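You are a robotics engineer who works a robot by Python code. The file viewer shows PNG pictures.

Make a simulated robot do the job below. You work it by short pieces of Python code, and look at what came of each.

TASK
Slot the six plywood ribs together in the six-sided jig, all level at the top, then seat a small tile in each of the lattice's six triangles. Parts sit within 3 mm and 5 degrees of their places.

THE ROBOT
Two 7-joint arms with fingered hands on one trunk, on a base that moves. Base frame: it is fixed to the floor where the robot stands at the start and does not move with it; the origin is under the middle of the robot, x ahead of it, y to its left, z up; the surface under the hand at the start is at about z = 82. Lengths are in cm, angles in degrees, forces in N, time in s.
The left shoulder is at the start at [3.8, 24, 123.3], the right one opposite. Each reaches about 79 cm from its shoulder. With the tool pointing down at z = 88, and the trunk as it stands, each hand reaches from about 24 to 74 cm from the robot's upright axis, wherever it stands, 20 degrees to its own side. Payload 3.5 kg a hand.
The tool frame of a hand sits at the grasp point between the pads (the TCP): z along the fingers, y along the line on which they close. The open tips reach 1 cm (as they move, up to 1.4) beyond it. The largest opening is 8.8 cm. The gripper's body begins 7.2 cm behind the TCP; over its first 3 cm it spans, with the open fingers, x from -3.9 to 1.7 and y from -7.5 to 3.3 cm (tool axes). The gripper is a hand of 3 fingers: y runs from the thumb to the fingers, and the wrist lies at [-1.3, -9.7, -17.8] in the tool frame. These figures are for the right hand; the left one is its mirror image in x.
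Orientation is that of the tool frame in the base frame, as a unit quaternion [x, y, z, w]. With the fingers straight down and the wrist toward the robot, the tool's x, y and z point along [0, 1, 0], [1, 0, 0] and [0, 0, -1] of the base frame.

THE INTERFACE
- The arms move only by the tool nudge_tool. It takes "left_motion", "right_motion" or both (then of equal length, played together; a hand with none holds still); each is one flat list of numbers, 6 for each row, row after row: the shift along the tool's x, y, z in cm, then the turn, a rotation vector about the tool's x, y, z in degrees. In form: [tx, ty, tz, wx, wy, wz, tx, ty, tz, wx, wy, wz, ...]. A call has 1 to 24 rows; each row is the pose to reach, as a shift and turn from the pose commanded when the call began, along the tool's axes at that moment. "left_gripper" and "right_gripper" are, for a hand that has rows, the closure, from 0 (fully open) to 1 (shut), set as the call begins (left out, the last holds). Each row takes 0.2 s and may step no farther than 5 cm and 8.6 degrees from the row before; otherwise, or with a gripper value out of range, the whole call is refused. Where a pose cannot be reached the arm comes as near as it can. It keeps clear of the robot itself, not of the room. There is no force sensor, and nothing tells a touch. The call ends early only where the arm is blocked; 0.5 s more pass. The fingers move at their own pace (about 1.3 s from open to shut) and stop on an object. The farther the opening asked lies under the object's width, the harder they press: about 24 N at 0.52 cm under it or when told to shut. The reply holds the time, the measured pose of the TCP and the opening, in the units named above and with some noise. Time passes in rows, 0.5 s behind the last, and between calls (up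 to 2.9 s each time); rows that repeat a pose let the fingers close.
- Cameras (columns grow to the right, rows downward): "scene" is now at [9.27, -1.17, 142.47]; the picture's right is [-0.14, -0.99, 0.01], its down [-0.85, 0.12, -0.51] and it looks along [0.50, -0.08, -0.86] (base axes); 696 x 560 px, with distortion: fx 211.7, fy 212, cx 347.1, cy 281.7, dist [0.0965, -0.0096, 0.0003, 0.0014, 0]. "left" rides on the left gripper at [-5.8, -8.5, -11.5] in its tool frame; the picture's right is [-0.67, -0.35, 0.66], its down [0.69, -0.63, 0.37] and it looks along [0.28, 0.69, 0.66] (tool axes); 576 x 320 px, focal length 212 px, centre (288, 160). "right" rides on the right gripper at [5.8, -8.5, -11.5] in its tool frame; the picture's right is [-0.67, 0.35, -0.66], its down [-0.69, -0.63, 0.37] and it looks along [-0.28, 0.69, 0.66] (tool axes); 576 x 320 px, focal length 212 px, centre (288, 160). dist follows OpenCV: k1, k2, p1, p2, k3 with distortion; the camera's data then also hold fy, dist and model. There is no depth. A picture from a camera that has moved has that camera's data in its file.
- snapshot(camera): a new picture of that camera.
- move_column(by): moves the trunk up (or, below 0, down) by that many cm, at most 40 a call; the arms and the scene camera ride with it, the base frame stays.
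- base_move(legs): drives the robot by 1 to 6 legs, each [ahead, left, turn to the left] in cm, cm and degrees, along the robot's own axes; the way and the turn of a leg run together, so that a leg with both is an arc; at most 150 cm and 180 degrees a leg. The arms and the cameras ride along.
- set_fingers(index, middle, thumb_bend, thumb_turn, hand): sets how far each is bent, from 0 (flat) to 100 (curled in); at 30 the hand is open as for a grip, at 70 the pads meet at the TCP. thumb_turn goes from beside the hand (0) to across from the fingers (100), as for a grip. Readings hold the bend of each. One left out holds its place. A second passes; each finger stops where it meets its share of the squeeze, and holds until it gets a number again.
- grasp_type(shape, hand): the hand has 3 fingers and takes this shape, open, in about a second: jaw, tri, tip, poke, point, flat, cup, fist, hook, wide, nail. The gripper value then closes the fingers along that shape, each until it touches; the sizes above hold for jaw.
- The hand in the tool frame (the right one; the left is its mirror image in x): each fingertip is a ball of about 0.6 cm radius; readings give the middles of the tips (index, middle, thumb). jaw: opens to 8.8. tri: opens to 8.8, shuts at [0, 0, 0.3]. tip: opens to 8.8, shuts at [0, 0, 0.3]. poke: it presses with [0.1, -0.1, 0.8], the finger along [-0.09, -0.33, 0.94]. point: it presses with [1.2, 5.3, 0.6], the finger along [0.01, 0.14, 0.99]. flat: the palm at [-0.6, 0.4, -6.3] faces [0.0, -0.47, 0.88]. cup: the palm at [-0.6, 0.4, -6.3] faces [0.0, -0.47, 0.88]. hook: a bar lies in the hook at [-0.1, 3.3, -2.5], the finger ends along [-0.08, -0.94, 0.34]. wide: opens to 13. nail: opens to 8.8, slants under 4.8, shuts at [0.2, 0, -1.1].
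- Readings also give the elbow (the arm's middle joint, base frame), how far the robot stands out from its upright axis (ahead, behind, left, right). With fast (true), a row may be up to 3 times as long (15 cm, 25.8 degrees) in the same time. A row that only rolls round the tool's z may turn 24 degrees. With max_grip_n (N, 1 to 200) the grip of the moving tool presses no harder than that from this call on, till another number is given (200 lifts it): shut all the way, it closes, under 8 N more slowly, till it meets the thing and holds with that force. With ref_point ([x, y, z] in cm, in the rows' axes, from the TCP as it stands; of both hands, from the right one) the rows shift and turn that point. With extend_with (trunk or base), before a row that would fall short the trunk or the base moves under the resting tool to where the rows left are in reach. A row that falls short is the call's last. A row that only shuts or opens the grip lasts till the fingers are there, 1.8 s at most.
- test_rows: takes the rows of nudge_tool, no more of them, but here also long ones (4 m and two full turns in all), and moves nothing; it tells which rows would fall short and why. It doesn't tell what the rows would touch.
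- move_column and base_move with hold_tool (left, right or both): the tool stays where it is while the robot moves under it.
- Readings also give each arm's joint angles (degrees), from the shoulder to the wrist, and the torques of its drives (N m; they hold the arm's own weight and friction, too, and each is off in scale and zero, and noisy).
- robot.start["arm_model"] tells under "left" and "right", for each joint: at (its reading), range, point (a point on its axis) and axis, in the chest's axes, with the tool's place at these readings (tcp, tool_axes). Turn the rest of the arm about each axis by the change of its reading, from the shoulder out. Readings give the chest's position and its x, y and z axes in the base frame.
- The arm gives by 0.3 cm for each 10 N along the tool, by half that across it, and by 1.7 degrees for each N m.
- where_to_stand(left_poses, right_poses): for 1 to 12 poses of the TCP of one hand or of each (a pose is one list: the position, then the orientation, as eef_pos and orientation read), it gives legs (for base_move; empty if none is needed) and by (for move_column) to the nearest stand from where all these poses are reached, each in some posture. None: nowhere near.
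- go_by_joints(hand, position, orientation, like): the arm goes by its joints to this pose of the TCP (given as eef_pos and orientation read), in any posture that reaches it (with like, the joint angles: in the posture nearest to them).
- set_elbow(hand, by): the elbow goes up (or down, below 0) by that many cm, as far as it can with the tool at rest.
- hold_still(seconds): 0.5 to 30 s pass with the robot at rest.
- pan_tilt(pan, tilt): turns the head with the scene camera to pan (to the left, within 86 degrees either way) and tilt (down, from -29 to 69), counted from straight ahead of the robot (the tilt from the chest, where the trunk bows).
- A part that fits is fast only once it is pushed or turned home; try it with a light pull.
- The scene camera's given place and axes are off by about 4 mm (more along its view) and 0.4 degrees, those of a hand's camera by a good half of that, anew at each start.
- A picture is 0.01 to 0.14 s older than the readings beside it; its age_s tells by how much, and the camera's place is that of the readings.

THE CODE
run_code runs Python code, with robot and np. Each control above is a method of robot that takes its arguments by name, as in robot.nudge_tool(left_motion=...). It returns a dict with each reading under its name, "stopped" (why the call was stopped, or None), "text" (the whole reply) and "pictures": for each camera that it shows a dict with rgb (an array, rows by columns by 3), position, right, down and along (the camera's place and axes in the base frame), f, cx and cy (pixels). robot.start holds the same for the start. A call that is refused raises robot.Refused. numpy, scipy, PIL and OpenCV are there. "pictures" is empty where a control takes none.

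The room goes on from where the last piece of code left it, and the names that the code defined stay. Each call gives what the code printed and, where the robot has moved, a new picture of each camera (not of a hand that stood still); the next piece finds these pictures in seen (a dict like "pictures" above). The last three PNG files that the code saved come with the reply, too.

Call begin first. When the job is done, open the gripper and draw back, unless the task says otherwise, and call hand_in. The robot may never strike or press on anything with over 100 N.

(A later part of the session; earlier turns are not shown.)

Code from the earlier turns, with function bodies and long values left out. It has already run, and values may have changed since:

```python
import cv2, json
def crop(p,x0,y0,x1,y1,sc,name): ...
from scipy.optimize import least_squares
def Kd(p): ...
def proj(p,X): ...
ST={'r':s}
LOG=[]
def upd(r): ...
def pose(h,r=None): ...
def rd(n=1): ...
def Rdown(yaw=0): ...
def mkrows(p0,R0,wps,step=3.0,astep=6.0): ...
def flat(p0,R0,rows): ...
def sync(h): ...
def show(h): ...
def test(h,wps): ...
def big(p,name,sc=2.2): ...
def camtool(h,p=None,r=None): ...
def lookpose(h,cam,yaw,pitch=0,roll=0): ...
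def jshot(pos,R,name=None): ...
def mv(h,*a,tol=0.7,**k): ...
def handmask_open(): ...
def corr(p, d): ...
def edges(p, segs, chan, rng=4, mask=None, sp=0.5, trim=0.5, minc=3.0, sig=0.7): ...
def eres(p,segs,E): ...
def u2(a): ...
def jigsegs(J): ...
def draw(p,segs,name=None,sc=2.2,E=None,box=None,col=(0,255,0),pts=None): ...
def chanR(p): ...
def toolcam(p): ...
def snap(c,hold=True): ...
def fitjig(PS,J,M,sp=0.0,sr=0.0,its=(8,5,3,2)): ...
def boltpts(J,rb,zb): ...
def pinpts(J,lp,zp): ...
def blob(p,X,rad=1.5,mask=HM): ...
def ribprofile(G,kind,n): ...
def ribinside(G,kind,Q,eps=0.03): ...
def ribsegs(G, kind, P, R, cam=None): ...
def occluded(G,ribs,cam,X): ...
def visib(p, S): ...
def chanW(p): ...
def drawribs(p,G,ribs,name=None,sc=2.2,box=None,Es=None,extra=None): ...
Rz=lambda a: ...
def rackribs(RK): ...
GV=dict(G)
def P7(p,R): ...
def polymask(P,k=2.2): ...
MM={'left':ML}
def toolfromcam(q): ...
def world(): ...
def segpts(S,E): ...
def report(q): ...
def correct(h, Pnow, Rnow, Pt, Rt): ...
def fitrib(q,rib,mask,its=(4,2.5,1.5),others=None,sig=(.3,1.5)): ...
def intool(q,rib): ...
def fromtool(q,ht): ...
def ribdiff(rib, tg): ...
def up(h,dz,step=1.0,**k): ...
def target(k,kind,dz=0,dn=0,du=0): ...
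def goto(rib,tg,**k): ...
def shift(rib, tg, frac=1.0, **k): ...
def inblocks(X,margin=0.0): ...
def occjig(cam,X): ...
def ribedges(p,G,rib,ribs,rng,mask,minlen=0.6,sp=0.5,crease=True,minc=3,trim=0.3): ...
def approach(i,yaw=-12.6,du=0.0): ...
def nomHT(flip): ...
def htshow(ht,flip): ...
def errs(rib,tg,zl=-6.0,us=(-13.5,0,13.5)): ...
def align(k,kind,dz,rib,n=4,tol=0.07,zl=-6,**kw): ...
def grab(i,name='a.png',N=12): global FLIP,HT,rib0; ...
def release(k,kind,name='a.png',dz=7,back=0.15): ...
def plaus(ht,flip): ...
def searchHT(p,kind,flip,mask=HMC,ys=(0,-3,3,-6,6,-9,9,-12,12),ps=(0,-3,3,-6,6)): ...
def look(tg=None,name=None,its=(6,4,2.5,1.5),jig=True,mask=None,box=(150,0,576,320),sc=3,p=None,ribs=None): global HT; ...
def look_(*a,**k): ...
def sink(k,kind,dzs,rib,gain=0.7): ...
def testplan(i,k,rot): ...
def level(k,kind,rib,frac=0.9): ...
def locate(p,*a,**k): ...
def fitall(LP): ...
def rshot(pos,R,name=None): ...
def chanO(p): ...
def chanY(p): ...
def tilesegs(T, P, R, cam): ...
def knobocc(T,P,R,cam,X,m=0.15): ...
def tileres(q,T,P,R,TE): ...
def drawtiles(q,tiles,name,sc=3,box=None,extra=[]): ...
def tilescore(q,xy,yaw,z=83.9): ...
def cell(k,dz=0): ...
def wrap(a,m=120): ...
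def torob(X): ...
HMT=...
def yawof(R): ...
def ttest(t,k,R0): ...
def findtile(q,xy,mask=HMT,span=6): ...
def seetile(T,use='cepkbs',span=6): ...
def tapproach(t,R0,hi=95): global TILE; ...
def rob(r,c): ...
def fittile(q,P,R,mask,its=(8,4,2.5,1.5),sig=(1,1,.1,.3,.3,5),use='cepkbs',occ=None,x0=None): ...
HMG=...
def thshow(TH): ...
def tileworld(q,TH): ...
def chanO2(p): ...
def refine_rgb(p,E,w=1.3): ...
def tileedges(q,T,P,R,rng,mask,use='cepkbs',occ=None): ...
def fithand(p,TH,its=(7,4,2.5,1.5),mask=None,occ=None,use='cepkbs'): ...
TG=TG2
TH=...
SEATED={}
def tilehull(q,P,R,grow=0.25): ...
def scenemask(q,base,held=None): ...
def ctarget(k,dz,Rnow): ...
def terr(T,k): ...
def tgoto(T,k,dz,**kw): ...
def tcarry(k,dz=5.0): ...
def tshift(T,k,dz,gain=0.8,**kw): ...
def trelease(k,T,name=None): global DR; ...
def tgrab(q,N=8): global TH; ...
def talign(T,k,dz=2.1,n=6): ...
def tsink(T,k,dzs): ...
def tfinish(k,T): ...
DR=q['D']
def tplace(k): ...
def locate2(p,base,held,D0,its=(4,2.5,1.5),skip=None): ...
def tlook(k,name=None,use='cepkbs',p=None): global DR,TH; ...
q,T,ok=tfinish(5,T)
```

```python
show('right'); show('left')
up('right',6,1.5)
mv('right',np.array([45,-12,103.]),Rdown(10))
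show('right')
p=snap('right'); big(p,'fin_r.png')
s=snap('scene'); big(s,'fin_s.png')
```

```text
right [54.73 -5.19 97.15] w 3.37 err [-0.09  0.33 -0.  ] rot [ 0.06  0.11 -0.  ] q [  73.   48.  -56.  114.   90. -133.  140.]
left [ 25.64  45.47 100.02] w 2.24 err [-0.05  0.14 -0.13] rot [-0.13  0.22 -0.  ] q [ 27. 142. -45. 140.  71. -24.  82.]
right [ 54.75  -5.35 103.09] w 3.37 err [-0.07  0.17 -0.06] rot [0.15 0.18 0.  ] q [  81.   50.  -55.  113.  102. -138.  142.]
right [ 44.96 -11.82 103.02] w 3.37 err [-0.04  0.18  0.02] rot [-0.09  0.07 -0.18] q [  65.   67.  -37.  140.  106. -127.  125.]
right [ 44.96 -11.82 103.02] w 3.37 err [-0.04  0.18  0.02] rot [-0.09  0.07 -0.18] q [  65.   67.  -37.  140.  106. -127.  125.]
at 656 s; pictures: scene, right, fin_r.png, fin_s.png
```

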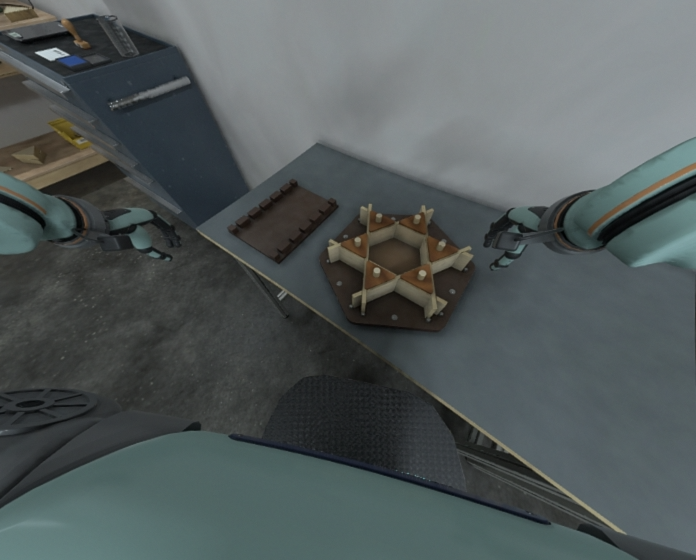

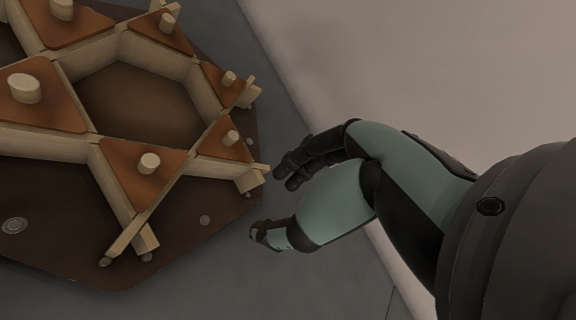

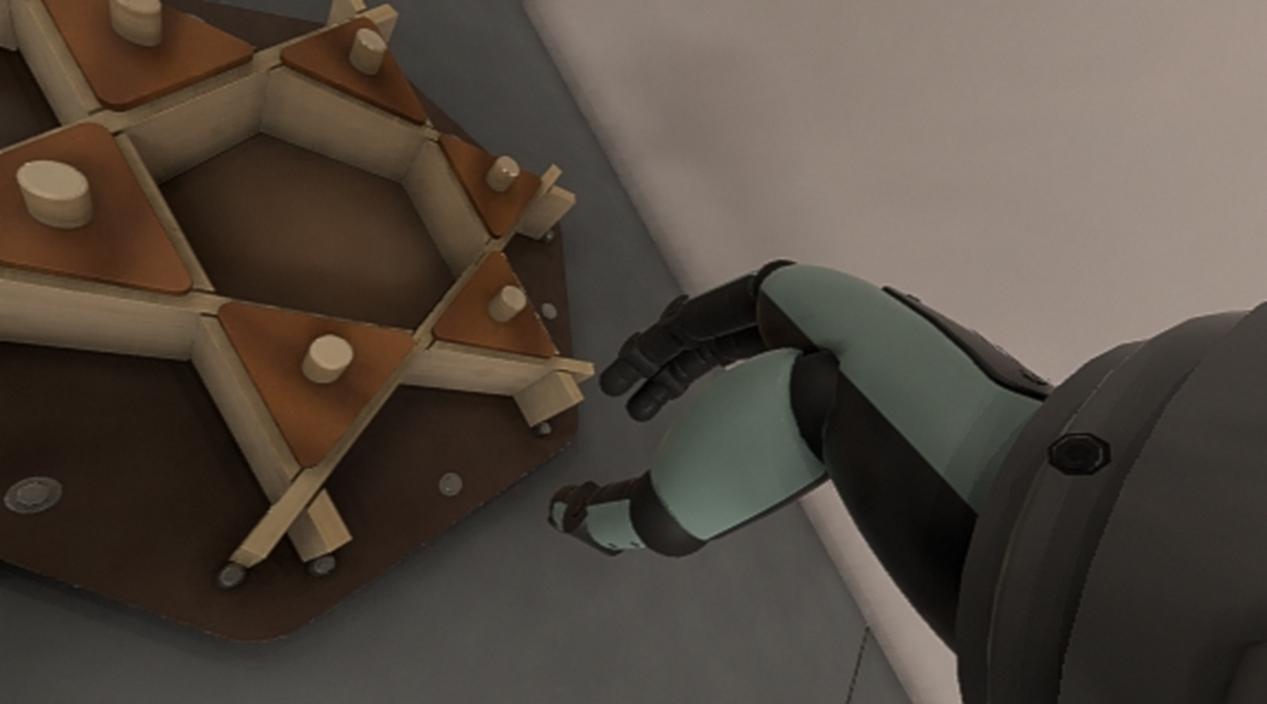

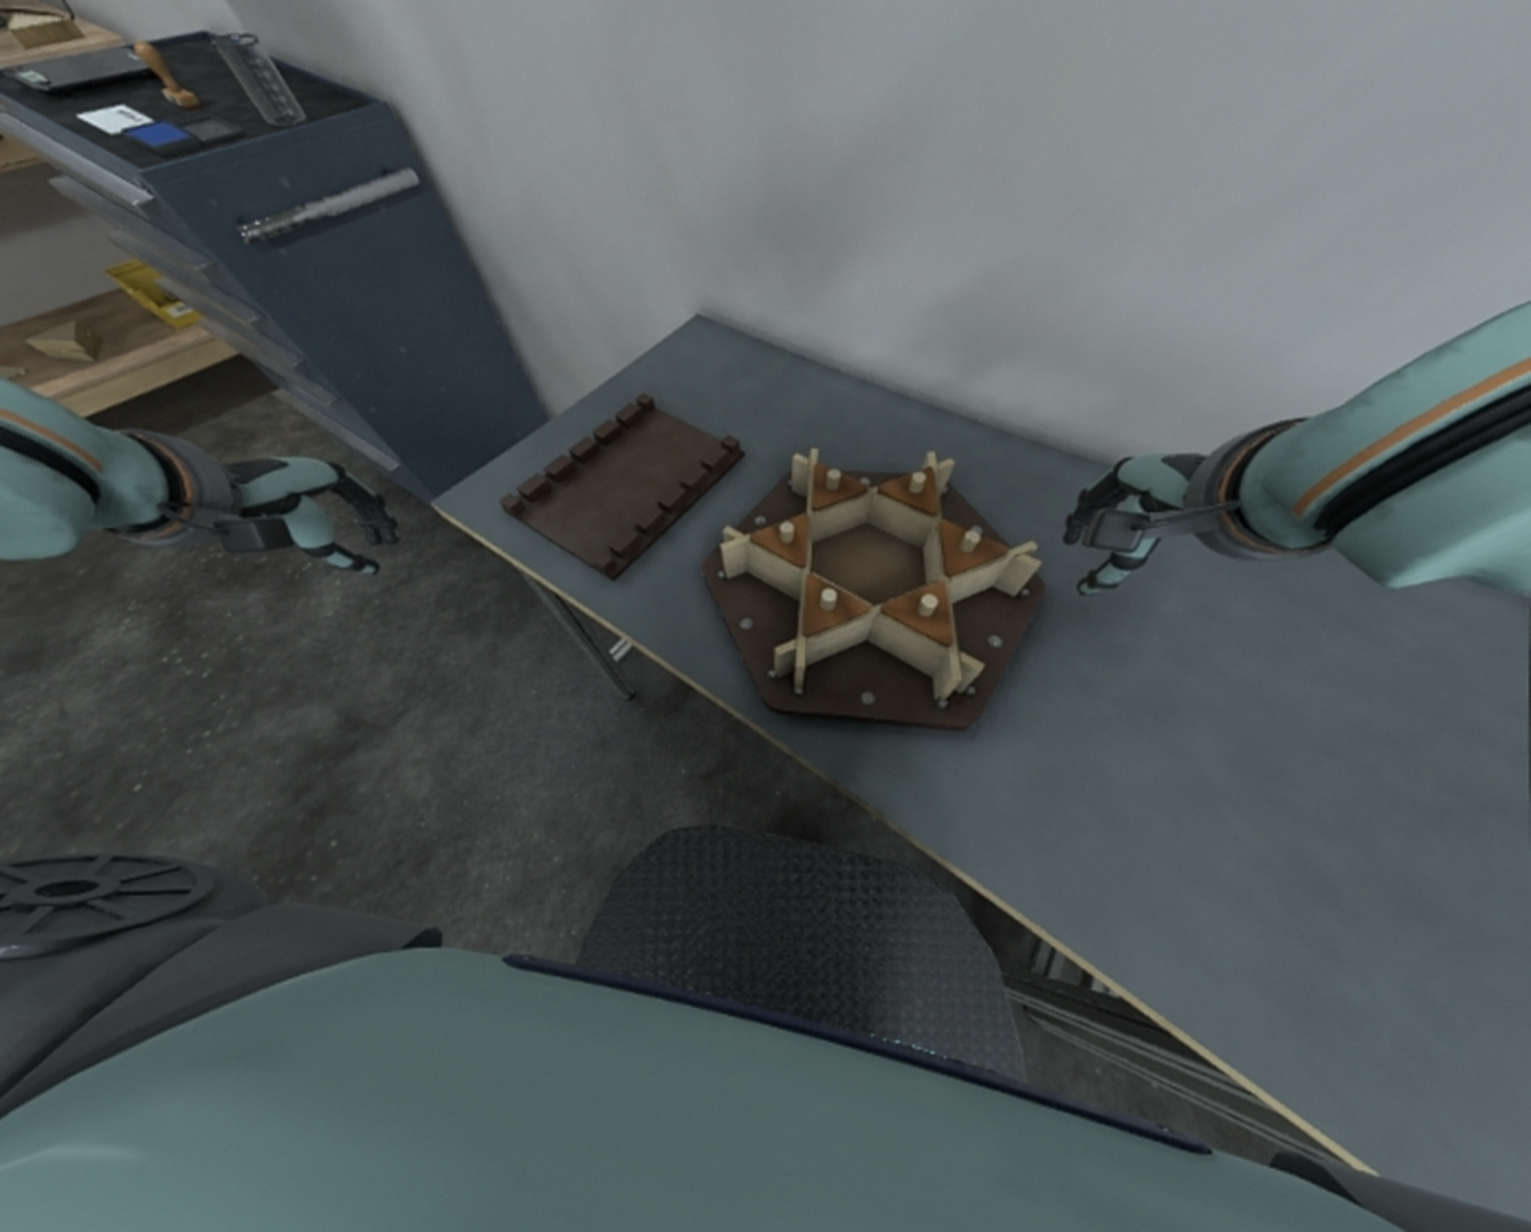

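```python
import inspect
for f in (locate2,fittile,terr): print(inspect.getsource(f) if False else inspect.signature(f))
q=locate2(p,HMT,None,DR)
print(type(q))
print(SEATED.keys() if hasattr(SEATED,'keys') else len(SEATED))
```

```text
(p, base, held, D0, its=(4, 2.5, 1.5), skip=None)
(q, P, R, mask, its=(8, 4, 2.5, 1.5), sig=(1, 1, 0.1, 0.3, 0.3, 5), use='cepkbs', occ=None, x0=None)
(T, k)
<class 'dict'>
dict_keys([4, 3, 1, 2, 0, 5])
at 656 s; pictures: none, as the robot has not moved
```

```python
for k in range(6):
    try:
        T=fittile(q,*SEATED[k],HMT,sig=(.3,.3,.3,3,3,5),use='cekbs')
        print(k, terr(T,k))
    except Exception as e:
        print(k,'ERR',repr(e))
crop(s,310,190,490,340,7,'fin_crop.png')
```

```text
0 ERR AttributeError("'dict' object has no attribute 'apply'")
1 ERR AttributeError("'dict' object has no attribute 'apply'")
2 ERR AttributeError("'dict' object has no attribute 'apply'")
3 ERR AttributeError("'dict' object has no attribute 'apply'")
4 ERR AttributeError("'dict' object has no attribute 'apply'")
5 ERR AttributeError("'dict' object has no attribute 'apply'")
at 656 s; pictures: fin_crop.png
```

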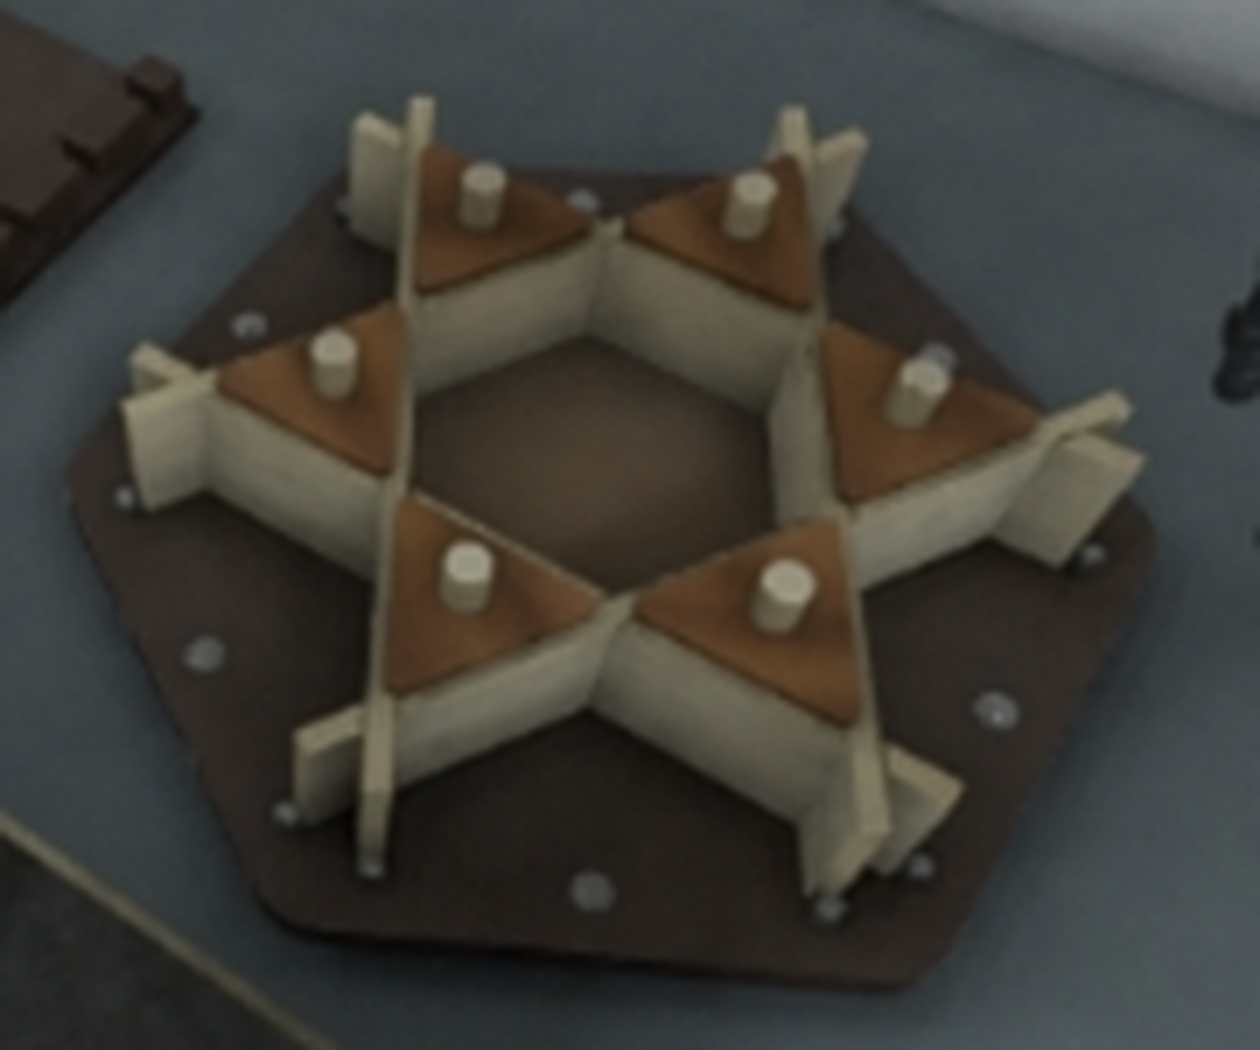

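```python
import traceback
try:
    T=fittile(q,*SEATED[0],HMT,sig=(.3,.3,.3,3,3,5),use='cekbs')
    print([type(x) for x in T]); print(T)
    print(terr(T,0))
except Exception: traceback.print_exc()
print([type(x) for x in SEATED[0]], list(q.keys()))
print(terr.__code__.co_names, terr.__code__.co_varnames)
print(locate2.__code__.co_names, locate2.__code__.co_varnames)
```

```text
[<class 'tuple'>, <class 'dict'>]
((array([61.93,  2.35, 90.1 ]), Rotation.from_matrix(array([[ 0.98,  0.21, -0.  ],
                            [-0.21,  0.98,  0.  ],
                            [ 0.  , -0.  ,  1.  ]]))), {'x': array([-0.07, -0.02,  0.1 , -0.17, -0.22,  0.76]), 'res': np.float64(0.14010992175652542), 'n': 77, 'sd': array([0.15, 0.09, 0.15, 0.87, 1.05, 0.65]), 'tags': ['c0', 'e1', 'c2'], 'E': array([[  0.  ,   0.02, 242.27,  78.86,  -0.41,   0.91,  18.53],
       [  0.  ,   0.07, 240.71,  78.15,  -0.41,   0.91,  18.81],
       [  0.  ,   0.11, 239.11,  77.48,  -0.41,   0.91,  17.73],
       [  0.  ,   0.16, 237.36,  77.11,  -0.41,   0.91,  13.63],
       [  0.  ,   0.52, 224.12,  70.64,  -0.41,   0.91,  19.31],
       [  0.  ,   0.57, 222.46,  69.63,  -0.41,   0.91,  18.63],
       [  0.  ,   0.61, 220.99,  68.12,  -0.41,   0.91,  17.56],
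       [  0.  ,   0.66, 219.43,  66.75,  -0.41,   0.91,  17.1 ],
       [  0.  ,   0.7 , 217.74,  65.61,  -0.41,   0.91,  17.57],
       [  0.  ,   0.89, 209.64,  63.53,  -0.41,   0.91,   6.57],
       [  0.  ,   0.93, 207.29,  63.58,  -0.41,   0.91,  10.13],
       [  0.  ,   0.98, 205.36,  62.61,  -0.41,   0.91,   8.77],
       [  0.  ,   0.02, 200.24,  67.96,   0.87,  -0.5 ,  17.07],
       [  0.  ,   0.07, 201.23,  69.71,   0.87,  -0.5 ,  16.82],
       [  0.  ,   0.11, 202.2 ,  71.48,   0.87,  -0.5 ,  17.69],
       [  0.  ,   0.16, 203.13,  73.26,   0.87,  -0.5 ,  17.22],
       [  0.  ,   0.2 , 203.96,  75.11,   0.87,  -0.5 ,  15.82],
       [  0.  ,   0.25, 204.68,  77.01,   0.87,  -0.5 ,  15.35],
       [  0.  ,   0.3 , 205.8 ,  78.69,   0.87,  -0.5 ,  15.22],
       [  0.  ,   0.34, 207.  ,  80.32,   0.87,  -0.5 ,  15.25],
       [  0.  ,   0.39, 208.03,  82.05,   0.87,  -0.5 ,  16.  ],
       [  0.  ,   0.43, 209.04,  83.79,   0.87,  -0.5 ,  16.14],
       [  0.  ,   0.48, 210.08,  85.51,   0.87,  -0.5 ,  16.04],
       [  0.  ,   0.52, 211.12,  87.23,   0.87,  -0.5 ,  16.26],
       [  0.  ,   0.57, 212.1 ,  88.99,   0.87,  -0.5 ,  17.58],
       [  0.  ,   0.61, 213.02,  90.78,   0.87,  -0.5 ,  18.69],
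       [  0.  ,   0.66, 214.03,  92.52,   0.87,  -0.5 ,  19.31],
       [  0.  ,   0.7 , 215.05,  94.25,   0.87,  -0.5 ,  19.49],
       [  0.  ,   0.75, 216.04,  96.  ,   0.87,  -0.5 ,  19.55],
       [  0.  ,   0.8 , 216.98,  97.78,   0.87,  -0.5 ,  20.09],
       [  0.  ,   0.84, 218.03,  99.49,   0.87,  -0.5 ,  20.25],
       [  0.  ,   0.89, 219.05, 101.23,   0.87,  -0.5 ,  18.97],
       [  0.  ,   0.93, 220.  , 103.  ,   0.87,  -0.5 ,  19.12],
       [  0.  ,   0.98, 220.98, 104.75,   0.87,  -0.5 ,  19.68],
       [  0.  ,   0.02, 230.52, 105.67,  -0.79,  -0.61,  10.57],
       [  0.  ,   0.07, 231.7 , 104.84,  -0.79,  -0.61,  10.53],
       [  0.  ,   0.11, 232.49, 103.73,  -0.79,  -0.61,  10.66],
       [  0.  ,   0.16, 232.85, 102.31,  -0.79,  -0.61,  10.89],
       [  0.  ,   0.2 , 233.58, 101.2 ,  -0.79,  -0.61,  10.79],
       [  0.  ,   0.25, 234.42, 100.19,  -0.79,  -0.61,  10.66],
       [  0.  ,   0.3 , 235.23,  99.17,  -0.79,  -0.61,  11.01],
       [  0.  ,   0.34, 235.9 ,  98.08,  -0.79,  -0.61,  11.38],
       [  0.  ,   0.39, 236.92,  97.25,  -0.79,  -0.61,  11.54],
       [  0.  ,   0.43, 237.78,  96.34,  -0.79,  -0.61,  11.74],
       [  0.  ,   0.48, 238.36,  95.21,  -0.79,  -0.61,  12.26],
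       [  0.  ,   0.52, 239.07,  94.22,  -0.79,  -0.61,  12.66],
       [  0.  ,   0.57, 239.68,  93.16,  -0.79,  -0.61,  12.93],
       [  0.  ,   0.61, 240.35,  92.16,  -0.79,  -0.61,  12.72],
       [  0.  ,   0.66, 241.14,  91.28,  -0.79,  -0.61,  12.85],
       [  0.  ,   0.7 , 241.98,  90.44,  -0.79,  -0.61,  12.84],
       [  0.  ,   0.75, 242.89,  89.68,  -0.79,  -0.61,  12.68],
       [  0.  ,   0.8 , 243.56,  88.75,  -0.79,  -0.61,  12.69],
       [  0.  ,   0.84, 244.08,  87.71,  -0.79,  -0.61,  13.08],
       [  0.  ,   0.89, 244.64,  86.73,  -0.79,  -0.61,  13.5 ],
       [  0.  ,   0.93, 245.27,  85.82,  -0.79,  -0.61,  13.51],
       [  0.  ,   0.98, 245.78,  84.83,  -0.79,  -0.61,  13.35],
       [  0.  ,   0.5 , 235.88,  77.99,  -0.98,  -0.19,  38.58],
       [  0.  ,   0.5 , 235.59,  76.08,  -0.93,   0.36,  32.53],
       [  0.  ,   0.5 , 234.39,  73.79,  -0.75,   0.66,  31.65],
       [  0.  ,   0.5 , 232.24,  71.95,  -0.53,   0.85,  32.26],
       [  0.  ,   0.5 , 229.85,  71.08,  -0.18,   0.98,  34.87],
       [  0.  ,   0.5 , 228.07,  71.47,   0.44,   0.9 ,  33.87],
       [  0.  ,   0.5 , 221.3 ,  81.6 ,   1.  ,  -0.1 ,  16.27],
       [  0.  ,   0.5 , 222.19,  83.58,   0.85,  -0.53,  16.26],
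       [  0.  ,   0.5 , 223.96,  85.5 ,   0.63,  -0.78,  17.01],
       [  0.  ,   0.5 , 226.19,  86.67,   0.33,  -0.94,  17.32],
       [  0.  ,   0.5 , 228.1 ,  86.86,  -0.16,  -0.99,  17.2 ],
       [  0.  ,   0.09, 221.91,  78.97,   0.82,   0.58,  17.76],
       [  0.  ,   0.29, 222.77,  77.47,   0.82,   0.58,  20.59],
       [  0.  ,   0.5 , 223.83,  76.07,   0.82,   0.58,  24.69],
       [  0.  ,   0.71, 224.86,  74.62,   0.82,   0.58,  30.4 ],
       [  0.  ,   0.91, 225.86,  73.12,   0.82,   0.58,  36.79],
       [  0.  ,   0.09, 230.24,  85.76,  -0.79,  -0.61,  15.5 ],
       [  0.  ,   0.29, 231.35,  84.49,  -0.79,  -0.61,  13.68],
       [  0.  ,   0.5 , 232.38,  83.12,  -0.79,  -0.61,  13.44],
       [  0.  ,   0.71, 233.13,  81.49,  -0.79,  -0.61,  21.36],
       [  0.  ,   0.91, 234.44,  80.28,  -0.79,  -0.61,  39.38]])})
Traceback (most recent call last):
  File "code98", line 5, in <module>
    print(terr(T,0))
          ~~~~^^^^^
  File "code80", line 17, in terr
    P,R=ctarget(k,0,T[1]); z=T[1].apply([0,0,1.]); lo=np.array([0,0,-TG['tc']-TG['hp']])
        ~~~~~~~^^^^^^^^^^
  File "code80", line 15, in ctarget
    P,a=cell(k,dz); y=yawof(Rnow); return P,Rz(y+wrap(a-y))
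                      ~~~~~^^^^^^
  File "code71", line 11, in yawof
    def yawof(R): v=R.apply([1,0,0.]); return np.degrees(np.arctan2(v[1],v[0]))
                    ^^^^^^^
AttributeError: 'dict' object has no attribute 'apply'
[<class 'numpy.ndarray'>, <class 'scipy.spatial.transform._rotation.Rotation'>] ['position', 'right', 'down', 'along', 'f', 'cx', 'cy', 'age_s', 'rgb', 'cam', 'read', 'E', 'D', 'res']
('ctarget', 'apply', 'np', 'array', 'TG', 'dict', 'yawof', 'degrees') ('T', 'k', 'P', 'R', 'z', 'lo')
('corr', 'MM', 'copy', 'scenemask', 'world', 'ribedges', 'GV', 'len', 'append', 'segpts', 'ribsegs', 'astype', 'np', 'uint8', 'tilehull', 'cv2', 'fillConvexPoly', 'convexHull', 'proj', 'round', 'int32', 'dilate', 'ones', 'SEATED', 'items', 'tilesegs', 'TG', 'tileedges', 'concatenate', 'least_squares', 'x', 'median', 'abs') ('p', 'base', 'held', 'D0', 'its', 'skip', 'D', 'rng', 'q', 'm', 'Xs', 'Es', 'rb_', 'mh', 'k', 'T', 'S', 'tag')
at 656 s; pictures: none, as the robot has not moved
```

```python
for k in range(6):
    try:
        T,inf=fittile(q,*SEATED[k],HMT,sig=(.3,.3,.3,3,3,5),use='cekbs')
        print(k, terr(T,k), 'n',inf['n'],'res',round(float(inf['res']),2))
    except Exception as e:
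        print(k,'ERR',repr(e))
```

```text
0 {'top': array([-0.07, -0.  ,  0.1 ]), 'low': array([-0.07, -0.01,  0.1 ]), 'yaw': np.float64(0.7571539302599746), 'lean': array([-0.18,  0.22])} n 77 res 0.14
1 {'top': array([ 0.06, -0.04,  0.  ]), 'low': array([ 0.08, -0.05,  0.  ]), 'yaw': np.float64(0.30089610597366345), 'lean': array([-0.34,  0.13])} n 78 res 0.1
2 {'top': array([-0.02, -0.05,  0.13]), 'low': array([-0.04, -0.04,  0.13]), 'yaw': np.float64(0.47086329479913047), 'lean': array([ 0.46, -0.38])} n 57 res 0.07
3 {'top': array([-0.05,  0.01,  0.01]), 'low': array([-0.04,  0.  ,  0.01]), 'yaw': np.float64(-0.3700275829971744), 'lean': array([-0.27,  0.1 ])} n 65 res 0.12
4 {'top': array([ 0.03,  0.05, -0.08]), 'low': array([ 0.01,  0.02, -0.08]), 'yaw': np.float64(-0.11843187122480003), 'lean': array([0.54, 0.68])} n 86 res 0.08
5 {'top': array([ 0.  ,  0.03, -0.06]), 'low': array([-0.06,  0.04, -0.06]), 'yaw': np.float64(0.16217185217817587), 'lean': array([ 1.65, -0.15])} n 79 res 0.17
at 656 s; pictures: none, as the robot has not moved
```

```python
W=[(np.array([40,-24,105.]),Rdown(10))]
mv('right',np.array([40,-24,105.]),Rdown(10),grip=0,hold=4)
sync('left'); 
r=robot.nudge_tool(left_motion=[0,0,0,0,0,0]*4,left_gripper=0); upd(r)
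upd(robot.hold_still(seconds=3))
show('right'); show('left')
s=snap('scene'); crop(s,200,130,560,360,4,'fin_crop2.png')
```

```text
right [ 43.87 -14.81 103.44] w 7.92 err [ 3.87  9.19 -1.56] rot [ 0.16  0.01 -0.02] q [  55.   67.  -23.  144.  113. -135.  124.]
!! OFF by 10.09 cm 0.2 deg

right [ 43.85 -14.81 103.43] w 7.98 err [ 3.85  9.19 -1.57] rot [0.16 0.01 0.07] q [  54.   67.  -23.  144.  112. -135.  124.]
left [ 25.63  45.51 100.09] w 8.72 err [-0.03  0.   -0.02] rot [-0.16 -0.04  0.  ] q [ 27. 142. -45. 140.  71. -24.  82.]
at 663 s; pictures: scene, right, left, fin_crop2.png
```

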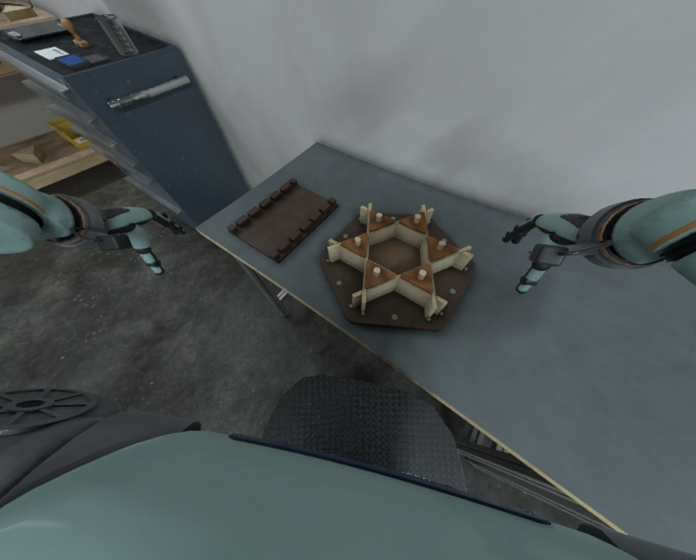

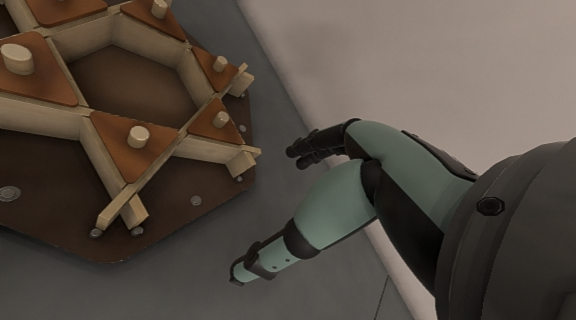

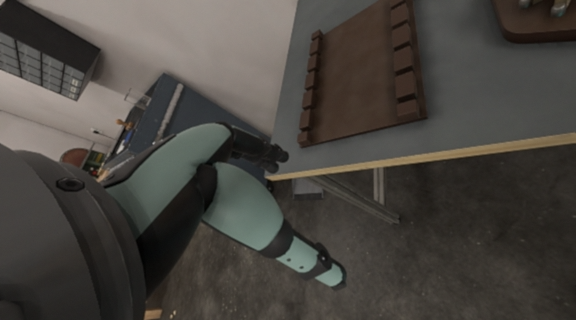

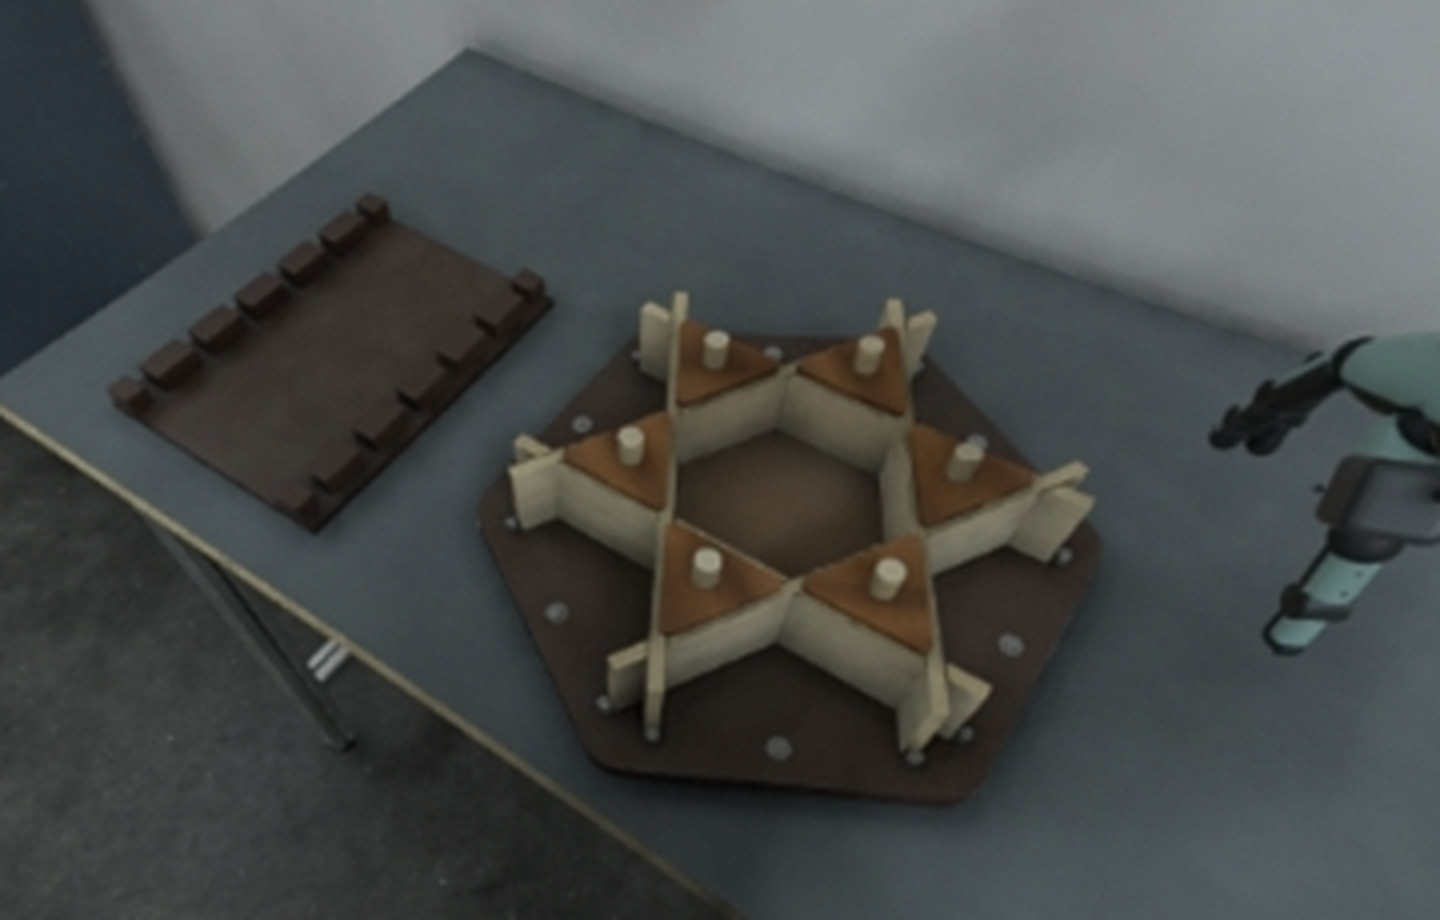

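```python
print(robot.start['arm_model']['right'] if False else '')
sync('right')
tgt=np.array([50,-26,106.])
res=test('right',[(tgt,Rdown(10))])
print(res if not isinstance(res,dict) else res.get('text'))
```

```text
every row is in reach
right fingertips at the last pose, as now bent (base frame): [[54.7, -24.2, 105.8], [54.9, -25.7, 105.7], [45.0, -26.7, 105.9]]
every row is in reach
right fingertips at the last pose, as now bent (base frame): [[54.7, -24.2, 105.8], [54.9, -25.7, 105.7], [45.0, -26.7, 105.9]]
at 665 s; pictures: scene
```

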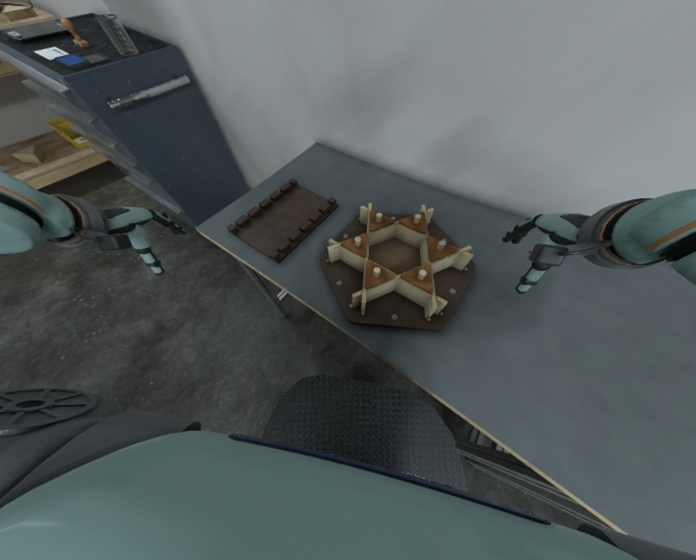

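```python
mv('right',tgt,Rdown(10),step=2)
upd(robot.hold_still(seconds=2))
show('right'); show('left')
s=snap('scene'); crop(s,290,170,510,350,6,'fin_crop3.png')
```

```text
right [ 49.95 -25.88 105.92] w 7.98 err [-0.05  0.12 -0.08] rot [-0.01  0.16 -0.02] q [  33.   66.   10.  130.  112. -132.   90.]
right [ 49.94 -25.86 105.92] w 7.98 err [-0.06  0.14 -0.08] rot [-0.01  0.16 -0.1 ] q [  33.   66.    9.  130.  112. -132.   90.]
left [ 25.64  45.48 100.1 ] w 8.72 err [-0.02 -0.03 -0.01] rot [-0.16 -0.04  0.  ] q [ 27. 142. -45. 140.  71. -24.  82.]
at 672 s; pictures: scene, right, fin_crop3.png
```

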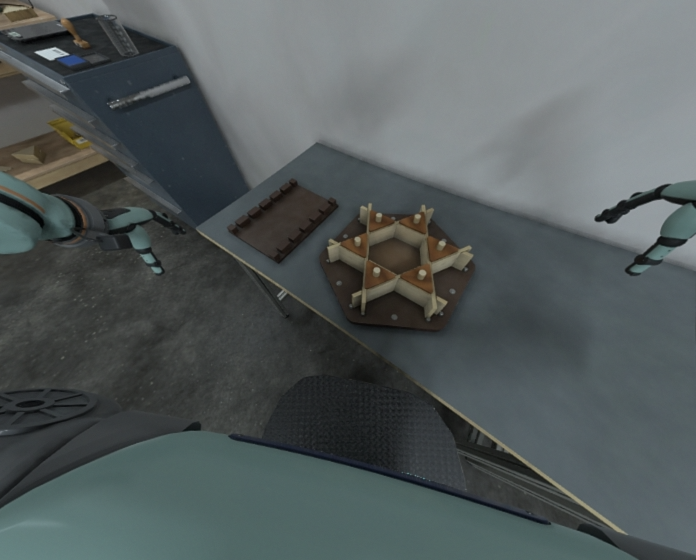

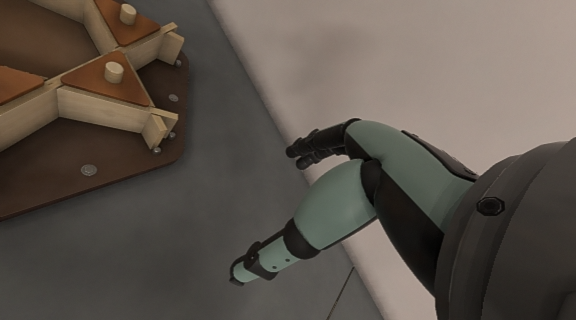

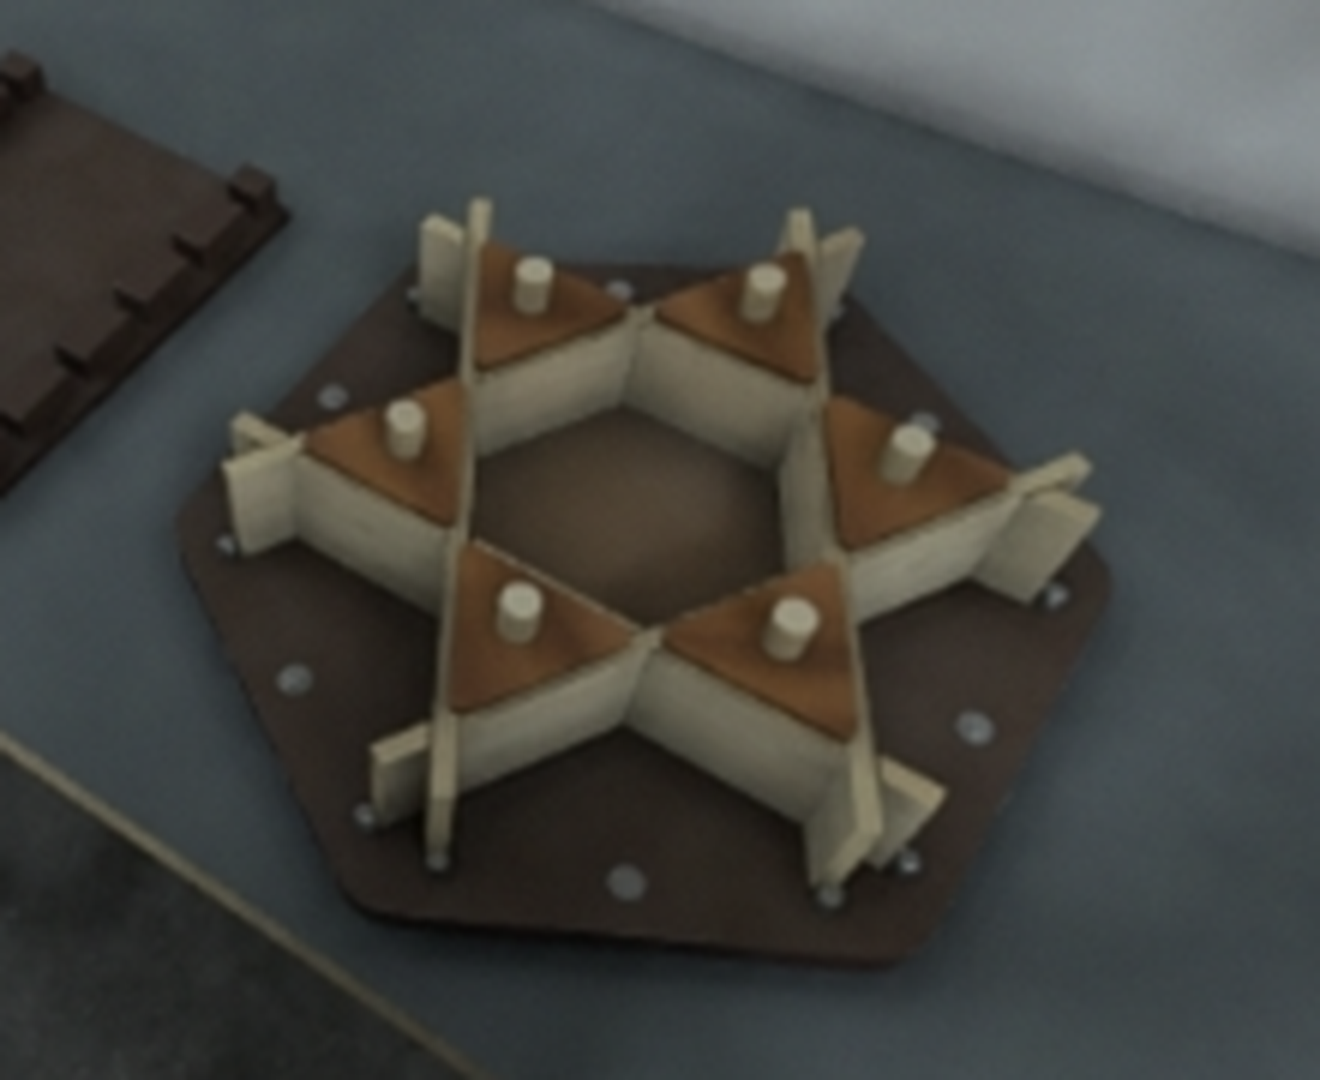

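Request:
hand_in()

```text
Handed in.
```

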